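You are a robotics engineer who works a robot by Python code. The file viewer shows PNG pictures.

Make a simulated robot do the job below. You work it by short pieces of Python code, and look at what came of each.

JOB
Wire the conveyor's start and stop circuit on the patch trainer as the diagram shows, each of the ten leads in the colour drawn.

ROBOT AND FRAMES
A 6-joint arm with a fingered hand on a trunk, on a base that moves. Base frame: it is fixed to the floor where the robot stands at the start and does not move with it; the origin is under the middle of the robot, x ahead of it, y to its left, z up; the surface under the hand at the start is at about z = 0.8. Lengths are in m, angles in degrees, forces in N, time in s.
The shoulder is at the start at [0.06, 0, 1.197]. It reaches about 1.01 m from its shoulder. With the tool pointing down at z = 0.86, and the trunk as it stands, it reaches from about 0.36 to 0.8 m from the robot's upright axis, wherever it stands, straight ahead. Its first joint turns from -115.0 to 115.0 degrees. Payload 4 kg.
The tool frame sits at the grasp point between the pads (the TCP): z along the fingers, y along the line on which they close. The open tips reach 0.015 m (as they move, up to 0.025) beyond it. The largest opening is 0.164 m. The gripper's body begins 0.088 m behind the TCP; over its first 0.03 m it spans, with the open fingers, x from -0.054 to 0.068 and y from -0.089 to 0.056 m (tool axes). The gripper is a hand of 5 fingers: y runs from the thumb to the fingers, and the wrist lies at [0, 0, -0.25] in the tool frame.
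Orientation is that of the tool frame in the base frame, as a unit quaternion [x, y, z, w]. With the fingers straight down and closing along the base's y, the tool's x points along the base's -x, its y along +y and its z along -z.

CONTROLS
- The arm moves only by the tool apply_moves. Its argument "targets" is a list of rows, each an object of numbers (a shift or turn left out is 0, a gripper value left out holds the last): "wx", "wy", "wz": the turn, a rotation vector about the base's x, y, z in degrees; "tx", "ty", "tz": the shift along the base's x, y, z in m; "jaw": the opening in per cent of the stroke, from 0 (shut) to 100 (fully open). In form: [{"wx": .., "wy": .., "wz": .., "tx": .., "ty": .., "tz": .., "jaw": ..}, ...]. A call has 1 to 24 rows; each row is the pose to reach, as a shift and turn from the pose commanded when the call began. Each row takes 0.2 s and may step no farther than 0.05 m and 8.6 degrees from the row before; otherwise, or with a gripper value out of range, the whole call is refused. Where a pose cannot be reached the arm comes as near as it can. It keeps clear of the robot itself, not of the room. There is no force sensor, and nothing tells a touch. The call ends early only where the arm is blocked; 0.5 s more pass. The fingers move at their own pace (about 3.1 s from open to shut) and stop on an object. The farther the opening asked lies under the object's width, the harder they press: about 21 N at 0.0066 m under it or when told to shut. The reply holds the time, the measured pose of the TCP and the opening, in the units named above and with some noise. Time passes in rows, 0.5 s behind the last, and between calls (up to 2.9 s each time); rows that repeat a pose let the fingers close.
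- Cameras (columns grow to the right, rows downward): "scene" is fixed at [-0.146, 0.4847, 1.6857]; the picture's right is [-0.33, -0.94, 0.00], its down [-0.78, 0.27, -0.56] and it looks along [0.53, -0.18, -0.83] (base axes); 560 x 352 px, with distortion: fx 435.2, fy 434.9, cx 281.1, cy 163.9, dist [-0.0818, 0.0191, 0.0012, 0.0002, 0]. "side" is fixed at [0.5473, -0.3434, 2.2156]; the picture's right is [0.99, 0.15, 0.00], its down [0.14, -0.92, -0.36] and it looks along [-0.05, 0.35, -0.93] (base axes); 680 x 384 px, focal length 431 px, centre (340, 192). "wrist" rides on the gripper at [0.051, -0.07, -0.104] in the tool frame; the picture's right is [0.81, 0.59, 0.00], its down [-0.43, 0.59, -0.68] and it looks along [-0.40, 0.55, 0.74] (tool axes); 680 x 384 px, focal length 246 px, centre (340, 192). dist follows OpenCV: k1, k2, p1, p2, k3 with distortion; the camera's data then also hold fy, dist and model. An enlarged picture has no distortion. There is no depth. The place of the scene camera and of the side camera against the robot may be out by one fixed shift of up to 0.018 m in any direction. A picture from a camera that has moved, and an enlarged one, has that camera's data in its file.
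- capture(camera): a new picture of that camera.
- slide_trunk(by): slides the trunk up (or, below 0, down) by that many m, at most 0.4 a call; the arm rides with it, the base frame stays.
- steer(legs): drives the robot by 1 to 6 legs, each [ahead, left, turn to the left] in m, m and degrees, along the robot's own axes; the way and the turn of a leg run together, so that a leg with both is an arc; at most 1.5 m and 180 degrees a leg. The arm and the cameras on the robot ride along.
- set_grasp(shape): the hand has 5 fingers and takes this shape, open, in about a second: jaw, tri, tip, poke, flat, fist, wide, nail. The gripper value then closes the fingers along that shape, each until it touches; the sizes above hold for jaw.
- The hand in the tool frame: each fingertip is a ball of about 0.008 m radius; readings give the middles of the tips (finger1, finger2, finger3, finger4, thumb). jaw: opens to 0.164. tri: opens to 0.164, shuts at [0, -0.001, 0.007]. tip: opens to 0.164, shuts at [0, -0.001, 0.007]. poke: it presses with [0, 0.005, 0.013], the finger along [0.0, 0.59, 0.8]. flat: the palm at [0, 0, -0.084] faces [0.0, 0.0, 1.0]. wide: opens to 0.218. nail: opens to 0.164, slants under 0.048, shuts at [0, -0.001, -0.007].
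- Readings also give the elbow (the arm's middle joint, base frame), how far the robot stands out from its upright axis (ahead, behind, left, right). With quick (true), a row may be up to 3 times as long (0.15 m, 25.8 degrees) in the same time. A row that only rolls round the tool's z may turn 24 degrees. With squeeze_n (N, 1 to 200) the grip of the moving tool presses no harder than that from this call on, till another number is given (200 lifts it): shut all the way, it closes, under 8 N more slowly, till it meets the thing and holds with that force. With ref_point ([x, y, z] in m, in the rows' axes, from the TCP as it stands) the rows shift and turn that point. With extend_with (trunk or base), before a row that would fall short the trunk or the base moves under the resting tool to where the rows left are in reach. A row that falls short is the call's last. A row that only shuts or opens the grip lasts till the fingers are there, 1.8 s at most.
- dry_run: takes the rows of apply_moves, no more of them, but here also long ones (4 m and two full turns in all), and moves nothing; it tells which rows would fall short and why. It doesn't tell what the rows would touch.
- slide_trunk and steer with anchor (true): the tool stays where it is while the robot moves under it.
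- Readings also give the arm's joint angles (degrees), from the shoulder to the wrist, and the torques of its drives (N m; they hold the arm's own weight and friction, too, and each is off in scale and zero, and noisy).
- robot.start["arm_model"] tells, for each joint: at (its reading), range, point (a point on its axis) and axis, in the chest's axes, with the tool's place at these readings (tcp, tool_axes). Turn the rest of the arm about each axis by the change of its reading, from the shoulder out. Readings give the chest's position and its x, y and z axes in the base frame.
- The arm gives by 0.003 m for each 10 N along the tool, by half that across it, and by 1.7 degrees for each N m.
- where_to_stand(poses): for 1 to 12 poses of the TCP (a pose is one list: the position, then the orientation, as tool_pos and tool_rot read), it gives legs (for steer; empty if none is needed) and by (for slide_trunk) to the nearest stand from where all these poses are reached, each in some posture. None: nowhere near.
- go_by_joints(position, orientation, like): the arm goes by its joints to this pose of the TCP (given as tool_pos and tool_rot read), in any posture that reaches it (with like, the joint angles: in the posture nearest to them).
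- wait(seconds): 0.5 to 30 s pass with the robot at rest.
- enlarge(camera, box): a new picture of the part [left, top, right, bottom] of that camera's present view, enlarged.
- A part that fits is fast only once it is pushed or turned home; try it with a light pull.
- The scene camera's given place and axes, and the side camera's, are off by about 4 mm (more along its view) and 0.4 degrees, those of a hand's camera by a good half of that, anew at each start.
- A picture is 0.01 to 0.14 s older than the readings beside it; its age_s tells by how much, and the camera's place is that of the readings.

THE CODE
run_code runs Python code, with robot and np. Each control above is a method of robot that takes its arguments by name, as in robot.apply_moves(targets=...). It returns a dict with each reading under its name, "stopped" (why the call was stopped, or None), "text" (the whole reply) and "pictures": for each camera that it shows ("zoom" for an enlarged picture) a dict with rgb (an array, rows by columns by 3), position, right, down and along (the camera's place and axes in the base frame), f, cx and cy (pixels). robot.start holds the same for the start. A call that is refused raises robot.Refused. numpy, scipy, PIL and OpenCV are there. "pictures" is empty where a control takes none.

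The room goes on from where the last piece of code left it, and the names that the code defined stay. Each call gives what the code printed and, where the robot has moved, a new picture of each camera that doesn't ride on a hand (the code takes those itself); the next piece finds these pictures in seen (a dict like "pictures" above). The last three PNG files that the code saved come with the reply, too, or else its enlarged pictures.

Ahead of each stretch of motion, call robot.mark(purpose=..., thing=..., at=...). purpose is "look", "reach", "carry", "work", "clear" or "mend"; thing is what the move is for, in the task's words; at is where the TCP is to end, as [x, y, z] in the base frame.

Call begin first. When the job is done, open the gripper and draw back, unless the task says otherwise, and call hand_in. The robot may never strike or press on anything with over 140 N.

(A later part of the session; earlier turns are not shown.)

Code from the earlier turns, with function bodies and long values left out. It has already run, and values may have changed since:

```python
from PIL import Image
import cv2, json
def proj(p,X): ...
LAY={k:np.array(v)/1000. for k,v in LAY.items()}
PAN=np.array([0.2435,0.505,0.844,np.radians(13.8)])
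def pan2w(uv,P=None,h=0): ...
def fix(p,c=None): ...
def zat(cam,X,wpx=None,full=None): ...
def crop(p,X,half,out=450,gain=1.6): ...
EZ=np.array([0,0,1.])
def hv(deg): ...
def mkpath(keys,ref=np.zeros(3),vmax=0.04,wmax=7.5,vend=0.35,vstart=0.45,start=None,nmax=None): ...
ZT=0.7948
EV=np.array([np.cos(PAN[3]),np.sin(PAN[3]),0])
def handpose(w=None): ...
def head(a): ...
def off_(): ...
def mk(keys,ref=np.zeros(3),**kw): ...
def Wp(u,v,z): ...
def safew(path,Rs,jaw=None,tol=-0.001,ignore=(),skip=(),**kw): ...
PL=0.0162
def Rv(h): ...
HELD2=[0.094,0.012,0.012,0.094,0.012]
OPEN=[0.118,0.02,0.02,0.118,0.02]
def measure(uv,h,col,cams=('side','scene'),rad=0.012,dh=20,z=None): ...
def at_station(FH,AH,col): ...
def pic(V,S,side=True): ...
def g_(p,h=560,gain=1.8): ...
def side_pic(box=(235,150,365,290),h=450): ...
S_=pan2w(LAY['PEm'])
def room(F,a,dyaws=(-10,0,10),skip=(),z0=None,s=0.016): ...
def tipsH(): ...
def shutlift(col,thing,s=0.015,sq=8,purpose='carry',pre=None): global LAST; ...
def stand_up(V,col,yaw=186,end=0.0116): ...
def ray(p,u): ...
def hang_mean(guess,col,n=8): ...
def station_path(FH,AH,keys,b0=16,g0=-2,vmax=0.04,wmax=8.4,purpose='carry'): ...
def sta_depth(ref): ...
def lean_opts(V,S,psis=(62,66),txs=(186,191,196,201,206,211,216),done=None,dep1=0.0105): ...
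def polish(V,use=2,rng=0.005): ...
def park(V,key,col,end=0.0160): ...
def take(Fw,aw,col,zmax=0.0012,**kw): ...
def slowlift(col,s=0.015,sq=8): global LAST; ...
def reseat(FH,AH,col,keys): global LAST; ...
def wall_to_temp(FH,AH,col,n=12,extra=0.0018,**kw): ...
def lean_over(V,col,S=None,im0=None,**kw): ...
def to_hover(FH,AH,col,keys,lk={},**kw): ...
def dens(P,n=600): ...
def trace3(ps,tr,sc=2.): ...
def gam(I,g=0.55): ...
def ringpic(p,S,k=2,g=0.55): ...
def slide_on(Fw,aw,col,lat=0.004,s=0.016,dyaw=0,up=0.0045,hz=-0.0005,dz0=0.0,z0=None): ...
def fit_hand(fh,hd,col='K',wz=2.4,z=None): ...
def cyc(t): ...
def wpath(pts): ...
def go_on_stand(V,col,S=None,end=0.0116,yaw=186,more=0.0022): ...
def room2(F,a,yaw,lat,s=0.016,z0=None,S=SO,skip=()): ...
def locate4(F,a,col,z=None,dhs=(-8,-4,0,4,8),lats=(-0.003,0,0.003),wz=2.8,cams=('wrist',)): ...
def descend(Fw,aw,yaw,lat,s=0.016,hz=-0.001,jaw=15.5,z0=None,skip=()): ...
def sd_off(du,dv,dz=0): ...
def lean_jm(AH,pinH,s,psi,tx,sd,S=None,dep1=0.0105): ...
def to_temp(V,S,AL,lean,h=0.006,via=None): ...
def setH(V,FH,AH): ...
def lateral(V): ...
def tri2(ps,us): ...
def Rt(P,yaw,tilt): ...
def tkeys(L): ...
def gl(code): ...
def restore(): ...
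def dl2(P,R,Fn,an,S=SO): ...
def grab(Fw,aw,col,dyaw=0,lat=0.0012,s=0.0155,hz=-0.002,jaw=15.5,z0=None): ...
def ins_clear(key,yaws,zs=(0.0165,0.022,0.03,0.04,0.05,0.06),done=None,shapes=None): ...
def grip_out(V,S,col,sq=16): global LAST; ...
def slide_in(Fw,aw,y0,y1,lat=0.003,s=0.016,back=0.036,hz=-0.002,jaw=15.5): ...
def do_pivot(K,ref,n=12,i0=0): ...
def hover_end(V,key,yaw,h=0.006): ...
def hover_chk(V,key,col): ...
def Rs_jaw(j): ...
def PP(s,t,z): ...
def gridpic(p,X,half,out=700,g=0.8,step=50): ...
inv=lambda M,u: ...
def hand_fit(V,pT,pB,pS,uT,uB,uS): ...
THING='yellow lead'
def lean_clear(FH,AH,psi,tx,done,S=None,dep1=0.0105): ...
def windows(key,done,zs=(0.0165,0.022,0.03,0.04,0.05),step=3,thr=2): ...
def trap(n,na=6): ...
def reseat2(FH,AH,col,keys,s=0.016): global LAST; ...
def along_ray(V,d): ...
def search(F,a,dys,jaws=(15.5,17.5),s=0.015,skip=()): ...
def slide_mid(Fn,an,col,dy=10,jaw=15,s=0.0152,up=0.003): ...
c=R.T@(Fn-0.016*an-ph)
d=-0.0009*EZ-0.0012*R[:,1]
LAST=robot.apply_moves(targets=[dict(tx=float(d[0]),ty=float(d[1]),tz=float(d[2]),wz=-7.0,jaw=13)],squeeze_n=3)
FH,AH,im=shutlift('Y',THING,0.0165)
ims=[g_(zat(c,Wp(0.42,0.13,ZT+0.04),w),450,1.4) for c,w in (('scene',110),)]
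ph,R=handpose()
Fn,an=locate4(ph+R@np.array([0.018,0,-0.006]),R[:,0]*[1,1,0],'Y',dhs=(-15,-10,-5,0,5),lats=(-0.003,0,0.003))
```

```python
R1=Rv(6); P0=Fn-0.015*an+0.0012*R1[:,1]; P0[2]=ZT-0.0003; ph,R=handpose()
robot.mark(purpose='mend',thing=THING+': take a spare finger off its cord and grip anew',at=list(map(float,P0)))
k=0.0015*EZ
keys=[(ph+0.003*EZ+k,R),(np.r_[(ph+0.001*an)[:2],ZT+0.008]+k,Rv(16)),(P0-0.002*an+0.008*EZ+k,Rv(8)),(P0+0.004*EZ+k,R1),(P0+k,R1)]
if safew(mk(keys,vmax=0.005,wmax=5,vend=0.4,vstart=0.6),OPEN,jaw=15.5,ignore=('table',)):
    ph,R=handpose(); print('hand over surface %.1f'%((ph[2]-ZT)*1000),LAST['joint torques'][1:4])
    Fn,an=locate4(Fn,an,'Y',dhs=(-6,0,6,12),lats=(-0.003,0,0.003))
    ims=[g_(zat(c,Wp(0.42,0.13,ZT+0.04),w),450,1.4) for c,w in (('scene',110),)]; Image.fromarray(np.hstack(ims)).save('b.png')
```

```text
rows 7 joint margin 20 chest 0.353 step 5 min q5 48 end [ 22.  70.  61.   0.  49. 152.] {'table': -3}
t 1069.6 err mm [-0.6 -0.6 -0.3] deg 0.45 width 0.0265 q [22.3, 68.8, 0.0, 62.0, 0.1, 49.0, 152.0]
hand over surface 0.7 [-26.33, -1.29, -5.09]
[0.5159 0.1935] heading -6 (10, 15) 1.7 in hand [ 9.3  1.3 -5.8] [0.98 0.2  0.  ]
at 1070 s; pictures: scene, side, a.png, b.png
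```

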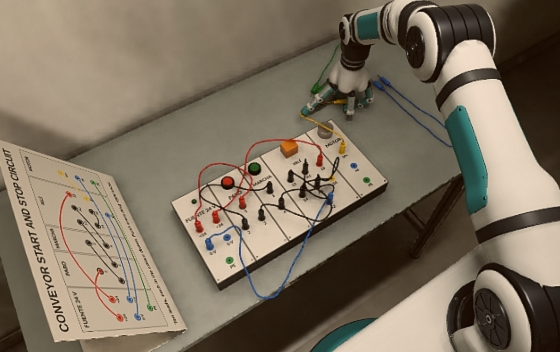

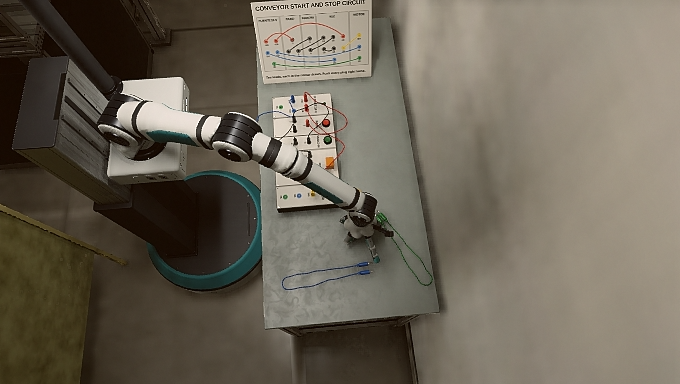

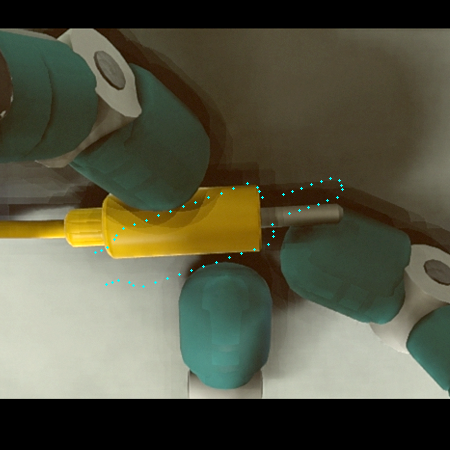

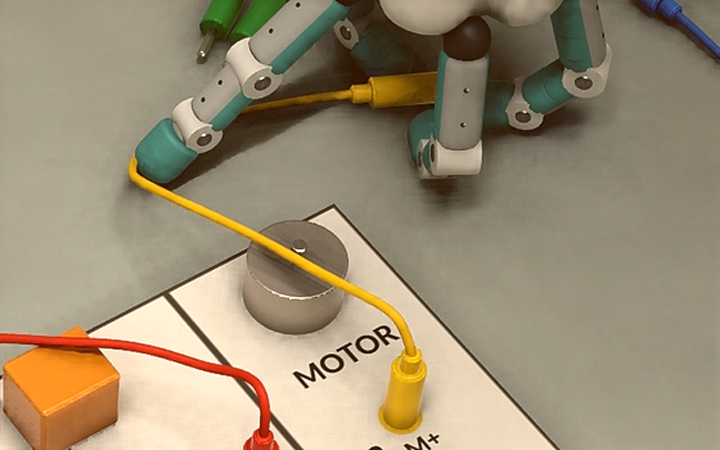

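```python
ph,R=handpose(); b=-hv(-5); A=ph.copy(); A[2]=ZT
robot.mark(purpose='mend',thing=THING+': lift a spare finger out of its loop',at=list(map(float,A+0.06*EZ)))
keys=[(A+0.002*b+0.0025*EZ,Rv(12)),(A+0.007*b+0.0035*EZ,Rv(20)),(A+0.007*b+0.022*EZ,Rv(21)),(A+0.006*b+0.062*EZ,Rv(17))]
if safew(mk(keys,vmax=0.016,wmax=5,vend=0.5,vstart=0.6),OPEN,jaw=15.5,ignore=('table',)):
    ims=[g_(zat(c,Wp(0.44,0.14,ZT+0.03),w),600,1.4) for c,w in (('scene',120),)]; Image.fromarray(np.hstack(ims)).save('b.png')
    w=robot.capture(camera='wrist')['pictures']['wrist']; Image.fromarray(gam(w['rgb'],0.8)).resize((1360,768)).save('a.png')
```

```text
rows 8 joint margin 23 chest 0.354 step 5 min q5 49 end [ 22.  62.  66.   0.  52. 141.] {'table': -3}
t 1071.8 err mm [-1.  -0.5 -3.5] deg 0.25 width 0.0254 q [21.9, 61.7, 0.0, 66.2, -0.1, 52.0, 140.9]
at 1072 s; pictures: scene, side, b.png, a.png
```

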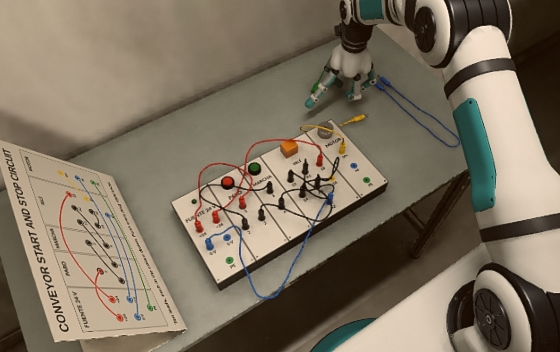

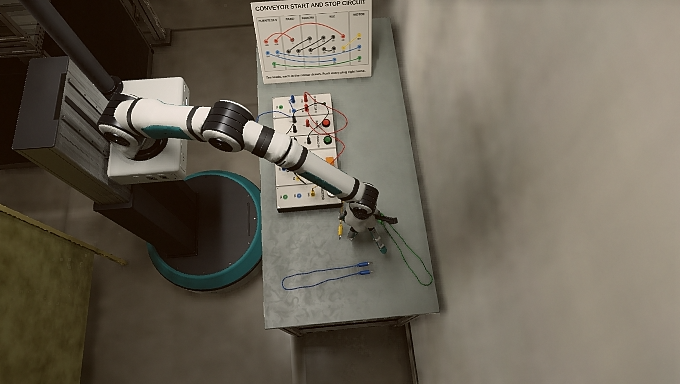

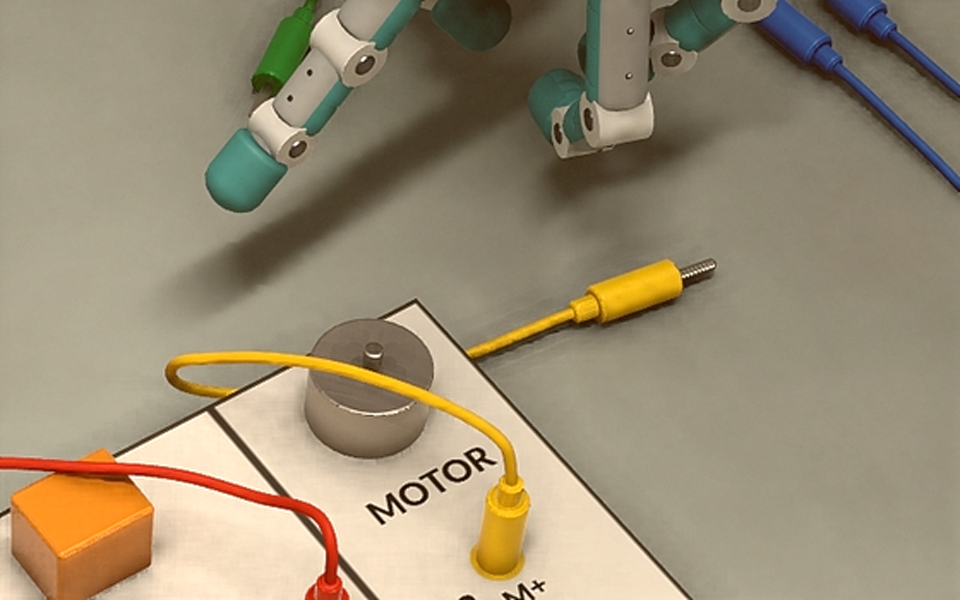

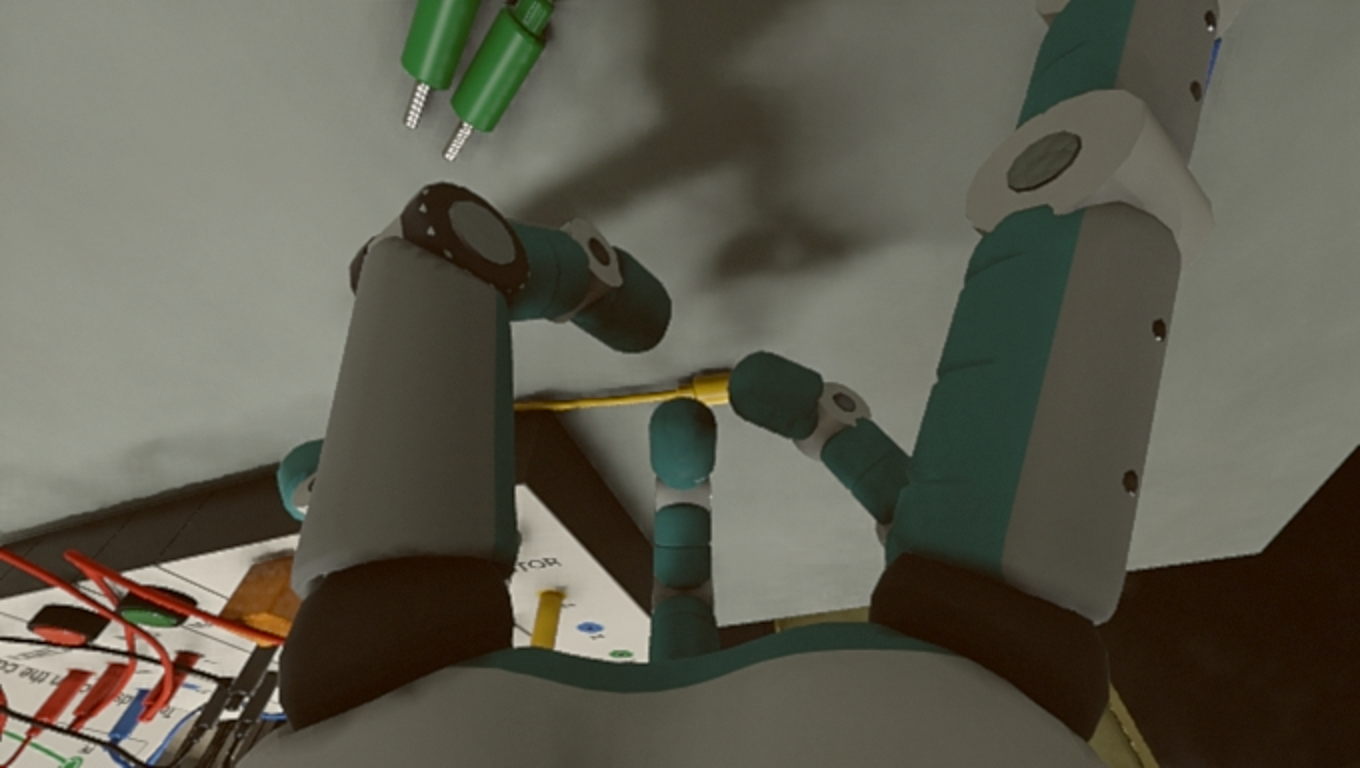

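```python
F,a,im=measure((0.492,0.134),-5,'Y'); Image.fromarray(im).save('c.png')
room(F,a,dyaws=(-3,0,3))
Rp=Rv(head(a)+1); H=F-0.016*a; H[2]=ZT+0.032
robot.mark(purpose='reach',thing=THING+': its loose plug',at=list(map(float,H-0.03*EZ)))
if safew(mk([(H+0.032*EZ+0.012*EV,Rv(head(a)+2)),(H+0.014*EZ,Rp),(H,Rp)],vmax=0.025,wmax=8,vend=0.3),OPEN,jaw=15.5):
    Fw,aw=locate4(F,a,'Y',dhs=(-6,-3,0,3,6),lats=(-0.003,0,0.003))
    ims=[g_(zat(c,Wp(0.44,0.14,ZT+0.03),w),600,1.4) for c,w in (('scene',120),)]; Image.fromarray(np.hstack(ims)).save('b.png')
```

```text
plug [0.5156 0.1278] heading -9 (68, 94) [1.0, 0.78] 2
-3 {} q [ 24.  60.  81.   0.  39. 168.] 4 spare tips [[0.616, 0.141], [0.398, 0.187]]
0 {'panel': 20, 'Bb1': 16} q [ 24.  60.  81.   0.  39. 165.] 7 spare tips [[0.615, 0.147], [0.396, 0.182]]
3 {'panel': 16, 'Bb1': 10} q [ 24.  60.  81.   0.  39. 162.] 10 spare tips [[0.614, 0.153], [0.393, 0.176]]
rows 7 joint margin 8 chest 0.315 step 7 min q5 41 end [ 24.  57.  82.   0.  41. 164.] {'panel': 29, 'table': 28}
t 1073.8 err mm [ 3.   0.2 -0.7] deg 0.21 width 0.0254 q [23.8, 56.4, 0.0, 81.8, 0.3, 41.7, 163.6]
[0.5171 0.1251] heading -10 (31, 33) 3.0 in hand [19.5  3.8 26.4] [ 1.    0.03 -0.  ]
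at 1074 s; pictures: scene, side, c.png, a.png, b.png
```

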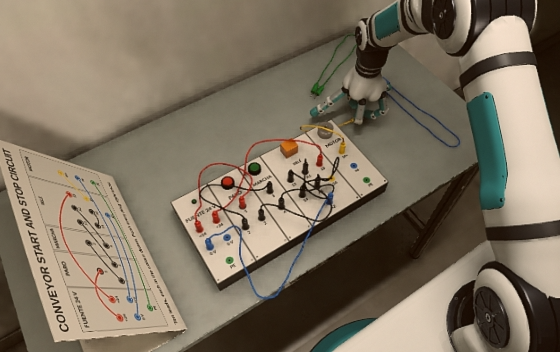

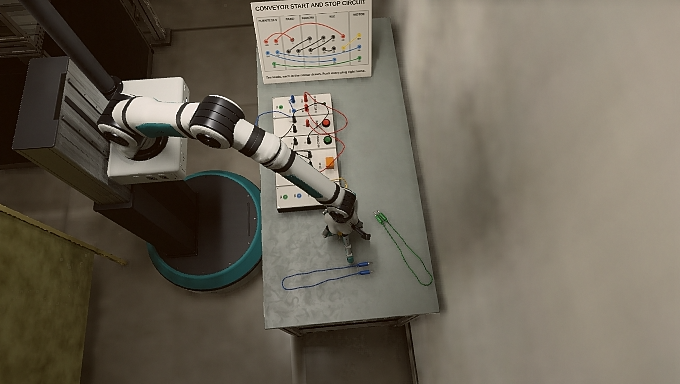

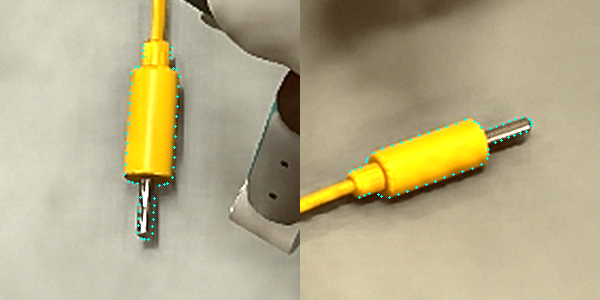

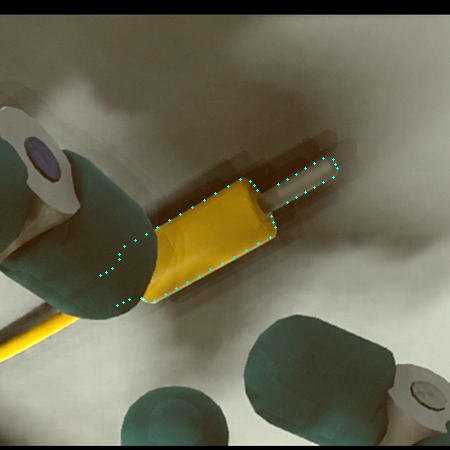

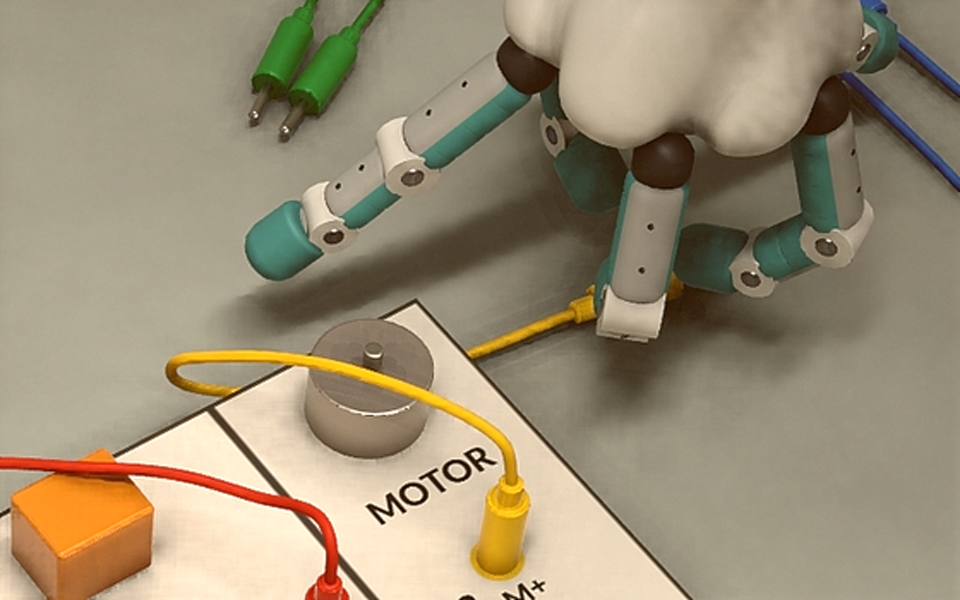

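```python
FH,AH=grab(Fw,aw,'Y',dyaw=1,hz=-0.0012,s=0.016)
```

```text
rows 6 joint margin 7 chest 0.309 step 1 min q5 39 end [ 24.  61.  81.   0.  39. 165.] {'panel': 17, 'table': -6}
t 1075.5 err mm [-0.7  1.3  2.5] deg 0.08 width 0.0265 q [24.2, 59.8, 0.0, 81.0, 0.2, 39.2, 164.3]
hand over surface 0.3 [-0.5  0.8  1.5] torques [-26.99, -1.24, -5.77] [-24.38, -0.99, -4.79]
[0.5167 0.1256] heading -9 (46, 49) 6.3 in hand [16.3 -1.8 -6.2] [1. 0. 0.]
shut 0.013 1076.2
lifted tips R [102.7  13.   13.7 102.2  13.3] z [ 0.8 -7.5 -7.8  1.5 -8.5] az [ -18.   51.  126. -162.  -90.] tq [0.03, -26.33, -1.05, -5.76, 0.09, -0.05, 0.05]
0.0124
front [16.8 -1.4 -8.1] axis [ 0.997 -0.037 -0.061] psi -3 (42, 42) ['T s=16.3 d=12.6', 'f2 s=9.1 d=11.2', 'f3 s=25.3 d=11.5'] off chord 1.3 | tip [0.5342 0.1226] -8.6 over panel tilt 93.4
at 1077 s; pictures: scene, side, a.png, b.png
```

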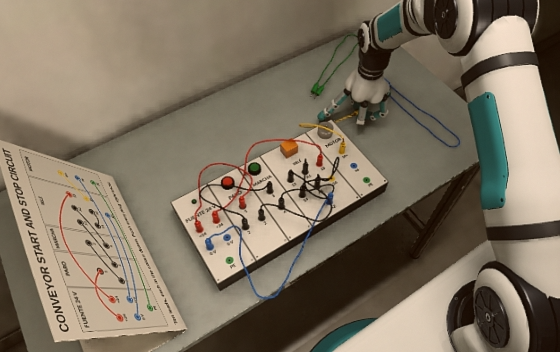

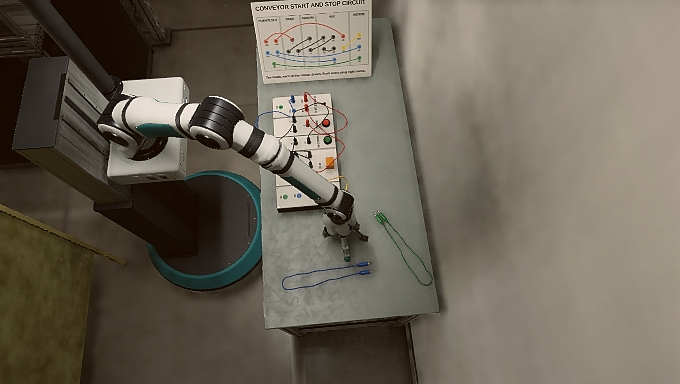

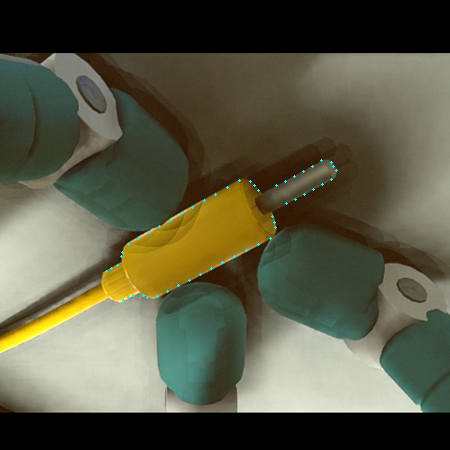

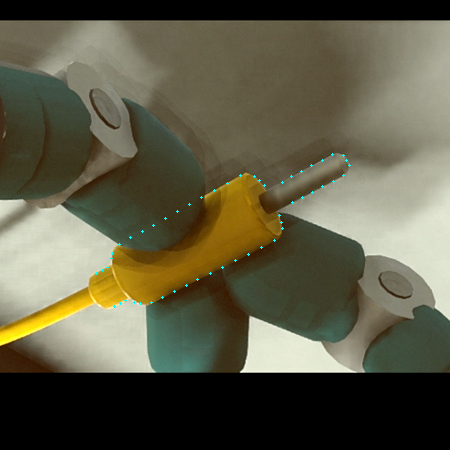

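```python
keys=[(0.496,0.128,ZT+0.09,-6,0),(0.478,0.10,ZT+0.19,30,2),(0.48,0.05,ZT+0.205,100,4),(0.495,-0.005,ZT+0.175,160,6),(0.507,-0.05,ZT+0.125,180,8),(0.497,-0.062,0.875,182,11)]
path,K,ref=station_path(FH,AH,keys)
if safew(path,HELD2,jaw=0,squeeze_n=8):
    FH,AH,im,x=at_station(FH,AH,'Y'); Image.fromarray(gam(im,0.8)).save('b.png'); Image.fromarray(side_pic((235,150,400,290),600)).save('a.png')
```

```text
rows 29 joint margin 8 chest 0.166 step 27 min q5 15 end [ 21.  36. 129. -64.  16.  42.] {'panel': 6, 'table': 2}
t 1084.2 err mm [-0.4  2.3 -1.2] deg 0.52 width 0.0125 q [20.8, 35.5, 0.0, 128.8, -59.5, 16.4, 36.9]
front [16.6 -1.3 -6.6] axis [ 0.999 -0.031 -0.02 ] psi -1 (41, 41) ['T s=16.2 d=12.7', 'f2 s=8.7 d=11.2', 'f3 s=25.0 d=11.6'] off chord 2.0 | tip [ 0.4212 -0.0659] -7.0 over panel tilt 75.4
no sockets seen
tip [ 0.4212 -0.0659] 7.0 under the top
at 1084 s; pictures: scene, side, b.png, a.png
```

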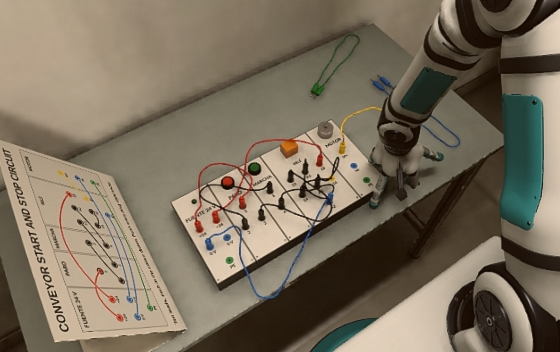

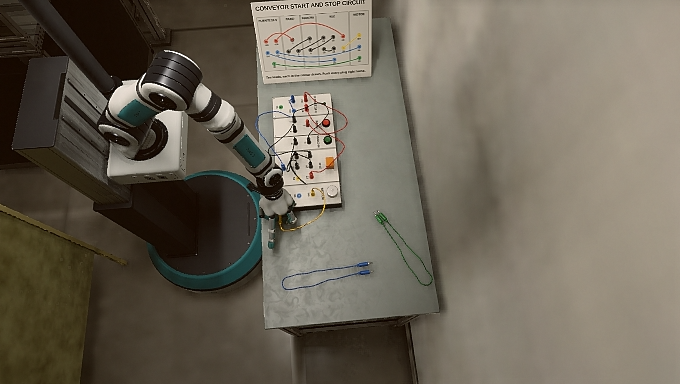

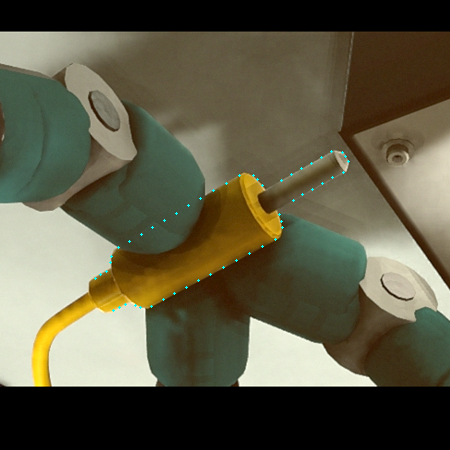

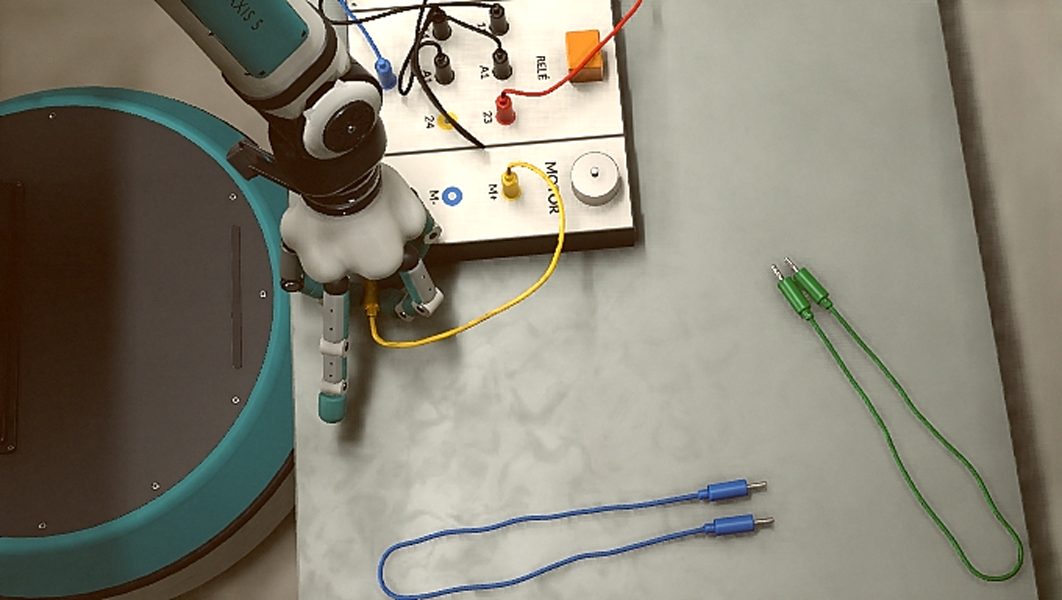

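```python
V=wall_to_temp(FH,AH,'Y')
```

```text
rows 9 joint margin 18 chest 0.168 step 8 min q5 15 end [ 23.  32. 128. -19.  17.  -6.] {'panel': 2, 'table': 2}
t 1086.5 err mm [ 0.4 -0.4  0.8] deg 0.28 width 0.0116 q [23.5, 31.7, 0.0, 128.8, -18.1, 16.9, -6.4]
wrist tied to ['PEm', '24'] shift [-1.4 -0.5 -0.7] [ 0.01  0.01 -0.02] rms 0.1
front [ 8.1 -0.2  6.4] axis [0.676 0.071 0.734] psi 47 (26, 26) ['T s=17.4 d=10.7', 'f2 s=11.3 d=14.1', 'f3 s=20.6 d=12.9'] off chord 0.8 | tip [ 0.4159 -0.0674] -7.7 over panel tilt 36.8
4.8 psi 62 tool x 201 jm 10 {'panel': 6, 'table': 5}
4.7 psi 62 tool x 197 jm 11 {'panel': 6, 'table': 5}
rows 9 joint margin 10 chest 0.135 step 20 min q5 16 end [  2.  31. 137. -90.  27.  64.] {'panel': 10, 'table': 20}
t 1088.9 err mm [ 0.1 -0.5  1. ] deg 0.34 width 0.0122 q [2.4, 29.9, 0.0, 137.6, -89.4, 27.0, 63.2]
wrist tied to ['PEm'] shift [ 0.2 -1.3  0.6] [-0.01 -0.01 -0.01] rms 0.0
front [9.7 0.6 6.7] axis [0.741 0.09  0.666] psi 42 (43, 44) ['T s=18.6 d=11.3', 'f2 s=11.7 d=14.4', 'f3 s=22.1 d=13.5'] off chord 1.9 | tip [ 0.3694 -0.0551] 6.6 over panel tilt 19.2
front [9.5 0.4 6.8] axis [0.723 0.092 0.684] psi 43 ((64, 84), 'axial 0.0 (8.8)') ['T s=18.7 d=11.1', 'f2 s=11.8 d=14.5', 'f3 s=22.0 d=13.7'] off chord 1.7 | tip [ 0.37  -0.055] 6.5 over panel tilt 17.8
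at 1089 s; pictures: scene, side, a.png
```

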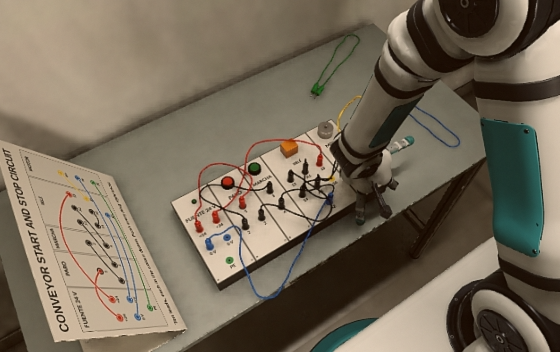

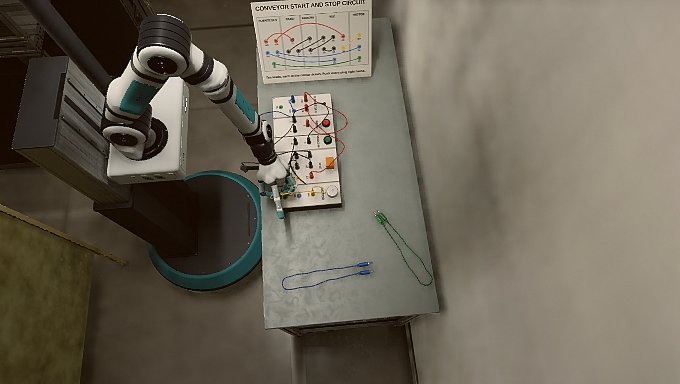

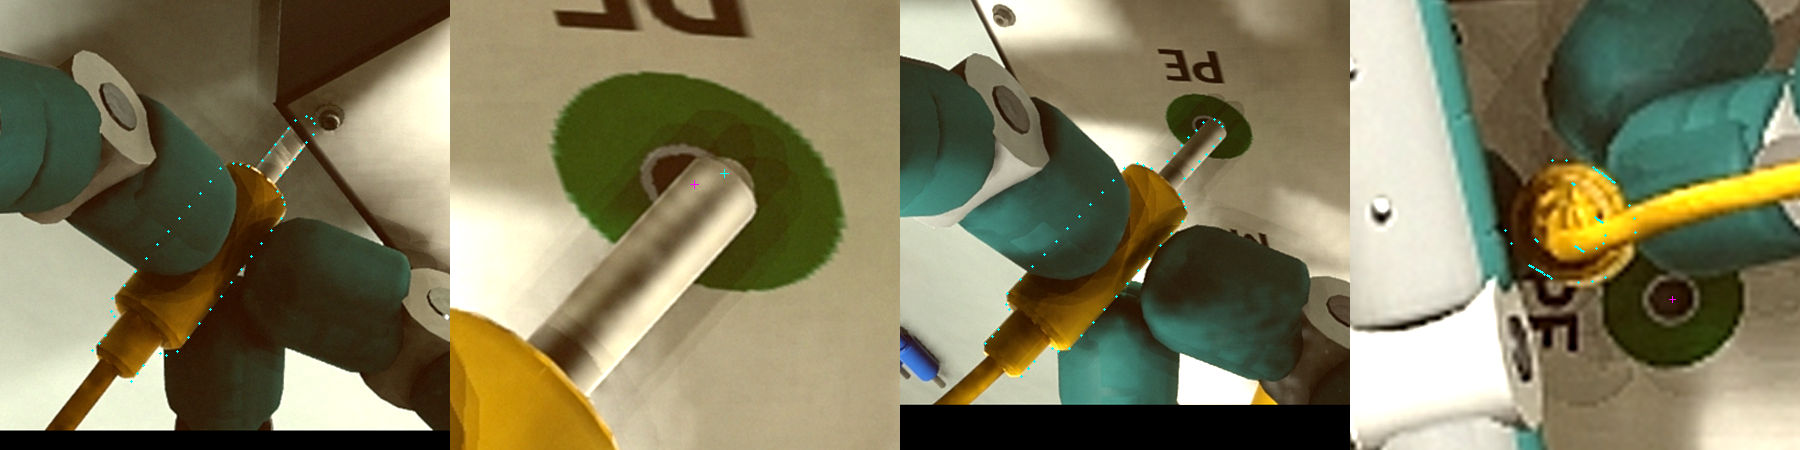

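```python
V2=setH(V,[0.0097,0.0006,0.0067],[0.741,0.09,0.666]); V2=lateral(V2); Image.fromarray(pic(V2,S_)).save('c.png')
V,ok=stand_up(V2,'Y'); print(ok)
```

```text
front [9.7 0.6 6.7] axis [0.741 0.09  0.666] psi 42 (64, 84) ['T s=18.6 d=11.4', 'f2 s=11.7 d=14.4', 'f3 s=22.1 d=13.5'] off chord 1.9 | tip [ 0.3694 -0.0551] 6.6 over panel tilt 19.2
front [9.6 0.6 6.7] axis [0.741 0.089 0.665] psi 42 (42, 43) ['T s=18.6 d=11.4', 'f2 s=11.6 d=14.4', 'f3 s=22.1 d=13.5'] off chord 1.9 | tip [ 0.3694 -0.055 ] 6.6 over panel tilt 19.2
t 1090.0 width 0.0122 
wrist tied to ['PEm'] shift [-0.2  0.4 -0.3] [0.   0.01 0.  ] rms 0.0
front [9.9 0.6 6.6] axis [0.76  0.077 0.646] psi 40 (34, 35) ['T s=18.5 d=11.7', 'f2 s=11.6 d=14.3', 'f3 s=22.4 d=13.1'] off chord 2.2 | tip [ 0.3752 -0.0472] -2.9 over panel tilt 20.6
t 1092.2 width 0.0091 
wrist tied to ['PEm'] shift [-0.3 -0.  -0.4] [ 0.    0.01 -0.  ] rms 0.0
front [ 4.7 -0.9  9.8] axis [ 0.511 -0.006  0.86 ] psi 59 (24, 24) ['T s=17.9 d=12.2', 'f2 s=16.0 d=14.2', 'f3 s=21.0 d=13.2'] off chord 1.6 | tip [ 0.3758 -0.0473] -9.9 over panel tilt 1.4
rows 9 joint margin 12 chest 0.147 step 22 min q5 17 end [ 18.  31. 127.   0.  22. -25.] {'panel': 6, 'table': 9, 'A2': 28, 'A1l': 26}
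t 1094.7 err mm [-1.1 -0.4 -0.5] deg 0.26 width 0.0245 q [18.1, 30.3, 0.0, 127.4, 0.1, 22.0, -24.4]
wrist tied to ['24'] shift [-0.7  0.4 -0.4] [0.   0.01 0.01] rms 0.0
front [-0.4  1.2 16.9] axis [0.023 0.016 1.   ] psi 88 (29, 30) ['T s=25.6 d=20.6', 'f2 s=24.5 d=19.9', 'f3 s=24.4 d=20.3'] off chord -5.9 | tip [ 0.3758 -0.0469] -9.0 over panel tilt 1.7
True
at 1095 s; pictures: scene, side, c.png, b.png, a.png
```

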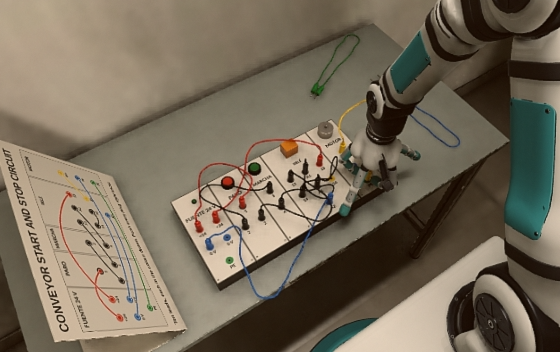

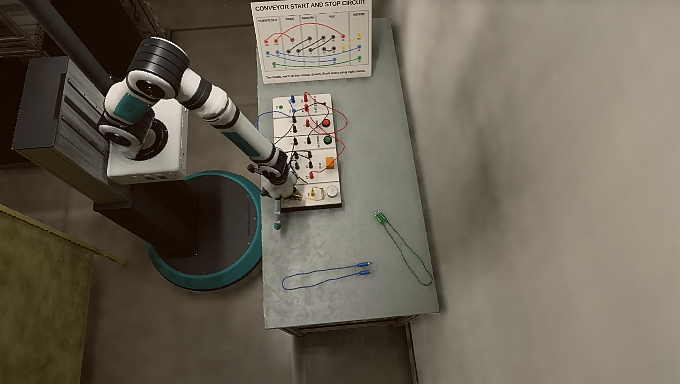

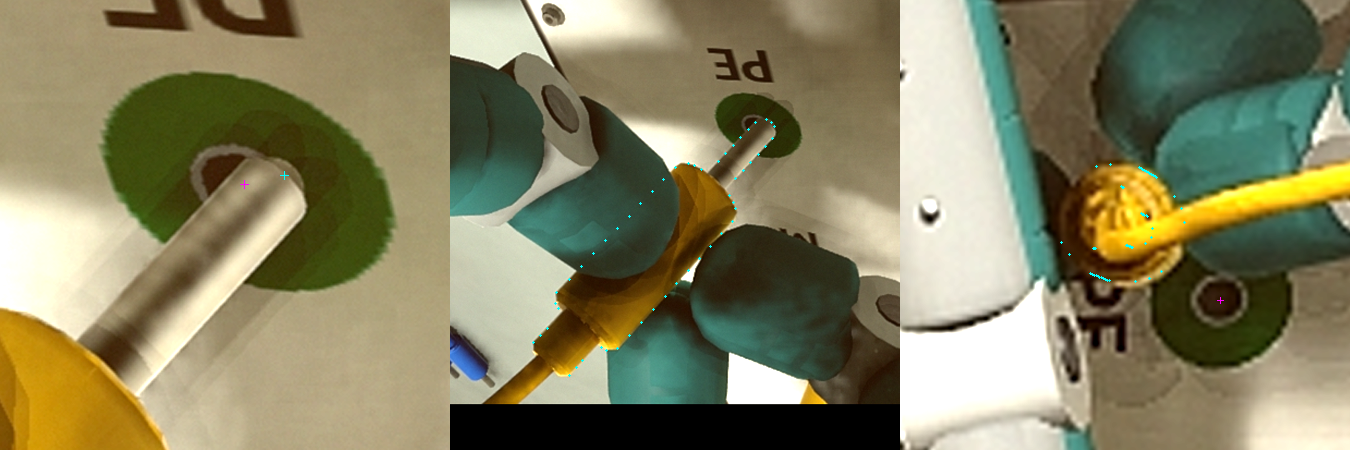

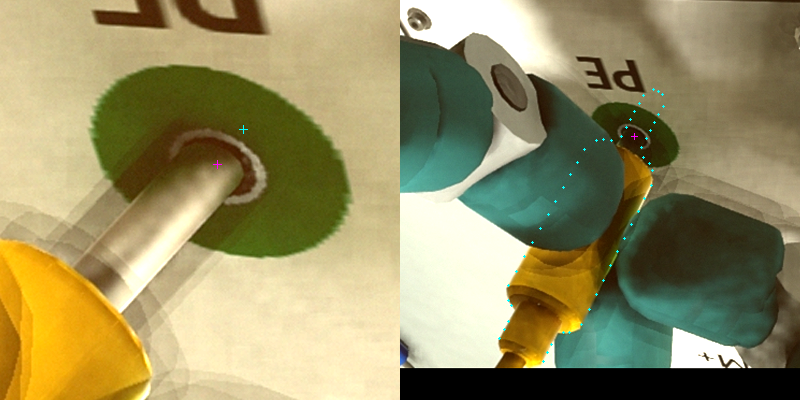

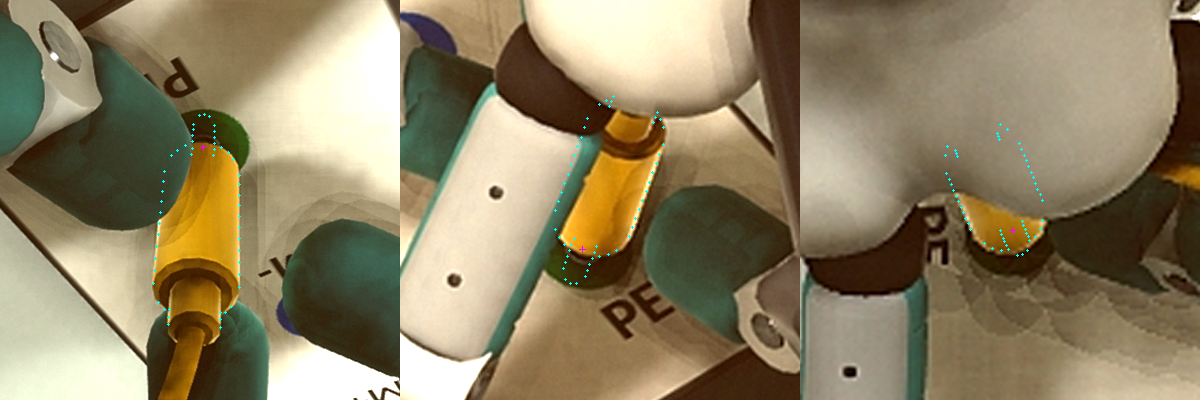

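```python
ins_clear('24',[54,56,58,60,62,116,118,120,333,335])
S24=pan2w(LAY['24']); ims=[]
for c,w in (('scene',80),('side',70),('wrist',300)):
    p=fix(zat(c,S24+0.02*EZ,w)); im,M=crop(p,S24+0.02*EZ,0.05,600,1.5); im=np.ascontiguousarray(im)
    for z in np.arange(0,0.071,0.01):
        q=M@np.r_[proj(p,S24+z*EZ),1]; cv2.drawMarker(im,(int(q[0]),int(q[1])),(0,255,255),cv2.MARKER_CROSS,7,1)
    ims.append(im)
Image.fromarray(np.hstack(ims)).save('a.png')
```

```text
54 [('held', {'panel': (3.3, [89, -29, 3]), 'A1u': (2.0, [0, -56, -36])}), ('open', {'motor': (0.9, [112, -36, -12]), 'A1u': (2.4, [0, -62, -38]), 'A1l': (7.1, [0, -32, -9])})]
56 [('held', {'panel': (3.3, [89, -29, 3]), 'A1u': (3.8, [0, -56, -36]), 'A1l': (7.0, [0, -32, -13])}), ('open', {'motor': (4.4, [112, -36, -12]), 'A1u': (4.3, [0, -62, -38]), 'A1l': (6.0, [0, -32, -9])})]
58 [('held', {'panel': (3.3, [89, -29, 3]), 'A1u': (5.6, [0, -56, -36]), 'A1l': (5.9, [0, -32, -13])}), ('open', {'A1u': (6.2, [0, -55, -30]), 'A1l': (4.9, [0, -32, -9])})]
60 [('held', {'panel': (3.3, [89, -29, 3]), 'A1u': (7.5, [0, -56, -36]), 'A1l': (4.8, [0, -32, -13])}), ('open', {'A1l': (3.8, [0, -32, -9])})]
62 [('held', {'panel': (3.3, [89, -29, 3]), 'A1l': (3.7, [0, -32, -13])}), ('open', {'A1l': (2.7, [0, -32, -9])})]
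116 [('held', {'panel': (3.3, [89, -29, 3]), 'A1u': (7.8, [78, -25, -36]), 'A1l': (2.7, [0, -32, -13])}), ('open', {'23': (6.7, [23, 32, -13]), 'A1l': (1.6, [0, -32, -9])})]
118 [('held', {'panel': (3.3, [89, -29, 3]), '23': (6.9, [23, 32, -20]), 'A1l': (3.7, [0, -32, -13]), '13': (5.4, [89, -29, 3])}), ('open', {'23': (5.3, [23, 32, -13]), 'A1l': (2.7, [0, -32, -9])})]
120 [('held', {'panel': (3.3, [89, -29, 3]), '23': (5.7, [23, 32, -20]), 'A2': (7.5, [0, -56, -36]), 'A1l': (4.8, [0, -32, -13]), '13': (2.2, [89, -29, 3])}), ('open', {'23': (4.0, [23, 32, -13]), 'A1l': (3.8, [0, -32, -9])})]
333 [('held', {'panel': (3.3, [89, -29, 3]), '23': (7.6, [0, -40, -20]), 'A1l': (3.2, [-19, 25, -13]), '13': (7.0, [-88, -29, -6])}), ('open', {'23': (6.0, [0, -40, -13]), 'A1l': (2.2, [-19, 26, -9])})]
335 [('held', {'panel': (3.3, [89, -29, 3]), '23': (6.3, [0, -40, -20]), 'A1l': (4.3, [-19, 25, -13]), '13': (3.8, [-89, -29, 3])}), ('open', {'23': (4.7, [0, -40, -13]), 'A1l': (3.2, [-19, 26, -9])})]
at 1095 s; pictures: a.png
```

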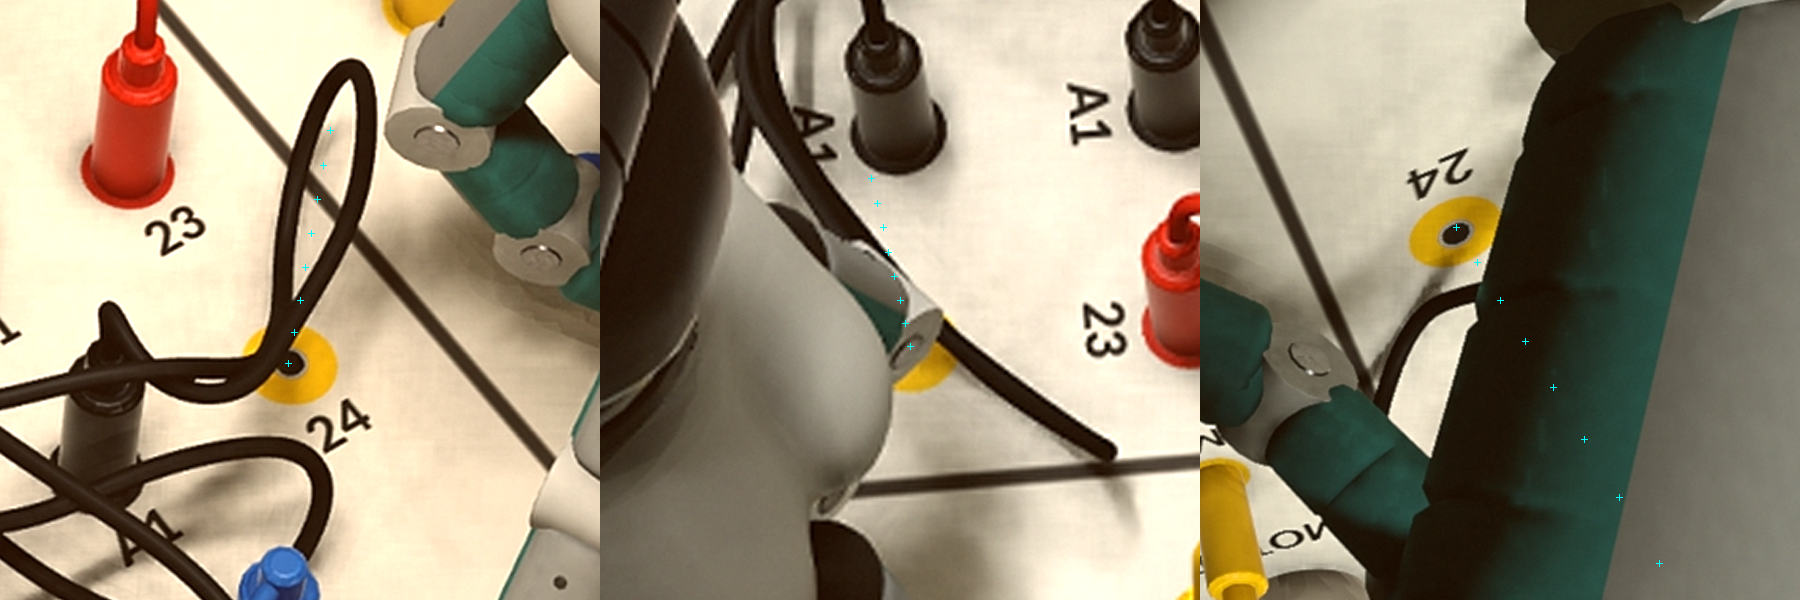

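```python
V=grip_out(V,S_,'Y')
R1=Rv(58); end=S24+0.004*EZ-R1@(V['FH']+PL*V['AH']); sd=0.02*hv(-50)
keys=[(Wp(0.378,-0.048,PAN[2]+0.105),Rv(180)),(Wp(0.36,-0.038,PAN[2]+0.135),Rv(125)),(end+sd+0.07*EZ,Rv(62)),(end+sd+0.025*EZ,R1),(end+sd*0.95+0.003*EZ,R1)]
p1=mk(keys,vmax=0.04,wmax=8.4,vend=0.2); o_=off_()
p2=mkpath([(end+sd*0.5+0.001*EZ-o_,R1),(end+0.001*EZ-o_,R1)],vmax=0.007,vend=0.6,vstart=0.7,start=p1[-1])
robot.mark(purpose='carry',thing=THING+' to socket 24',at=list(map(float,end)))
if V['q'][0]>15 and safew(p1+p2,HELD2,jaw=0):
    V=hover_chk(V,'24','Y')
    ims=[]
    for c,w in (('scene',80),('side',70),('wrist',300)):
        p=fix(zat(c,S24+0.02*EZ,w)); im,M=crop(p,S24+0.02*EZ,0.05,600,1.8); ims.append(im)
    Image.fromarray(np.hstack(ims)).save('b.png')
```

```text
centre [ 1.1 -0.7  2.3]
shut 1096.3 0.0063
t 1097.6 width 0.0062 
wrist tied to ['PEm', '24'] shift [-0.9 -0.9 -0.3] [ 0.04 -0.   -0.15] rms 0.4
front [ 0.5  1.  20.1] axis [0.031 0.022 0.999] psi 88 ((25, 28), 'axial 0.0 3.6') ['T s=27.6 d=11.7', 'f2 s=26.8 d=11.4', 'f3 s=27.3 d=13.1'] off chord -3.8 | tip [ 0.375  -0.0453] 7.0 over panel tilt 2.2
front [ 0.6  0.9 20. ] axis [0.032 0.023 0.999] psi 88 ((24, 28), 'axial 0.0 3.5') ['T s=27.5 d=11.6', 'f2 s=26.7 d=11.4', 'f3 s=27.1 d=13.2'] off chord -3.8 | tip [ 0.375  -0.0454] 7.1 over panel tilt 2.3
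rows 24 joint margin 19 chest 0.158 step 9 min q5 26 end [  8.  31. 122.   0.  27. 114.] {'motor': 23, 'panel': 28, '23': 28, 'A1u': 18, 'A2': 19, 'A1l': 8, 'M+': 28}
t 1102.7 err mm [-0.9 -1.6  0.5] deg 0.37 width 0.0064 q [8.0, 30.7, 0.0, 122.2, 0.1, 27.0, 113.5]
wrist tied to ['M-'] shift [-1.9  2.9 -0.7] [ 0.03  0.01 -0.02] rms 0.1
front [ 0.5  1.4 19.6] axis [0.039 0.033 0.999] psi 87 ((22, 24), 'axial -0.0 4.3') ['T s=27.2 d=11.8', 'f2 s=26.1 d=11.5', 'f3 s=26.7 d=12.8'] off chord -3.6 | tip [ 0.3089 -0.0018] 5.6 over panel tilt 2.9
tip off the hole [-1.9 -1.8  5.6]
at 1103 s; pictures: scene, side, a.png, b.png
```

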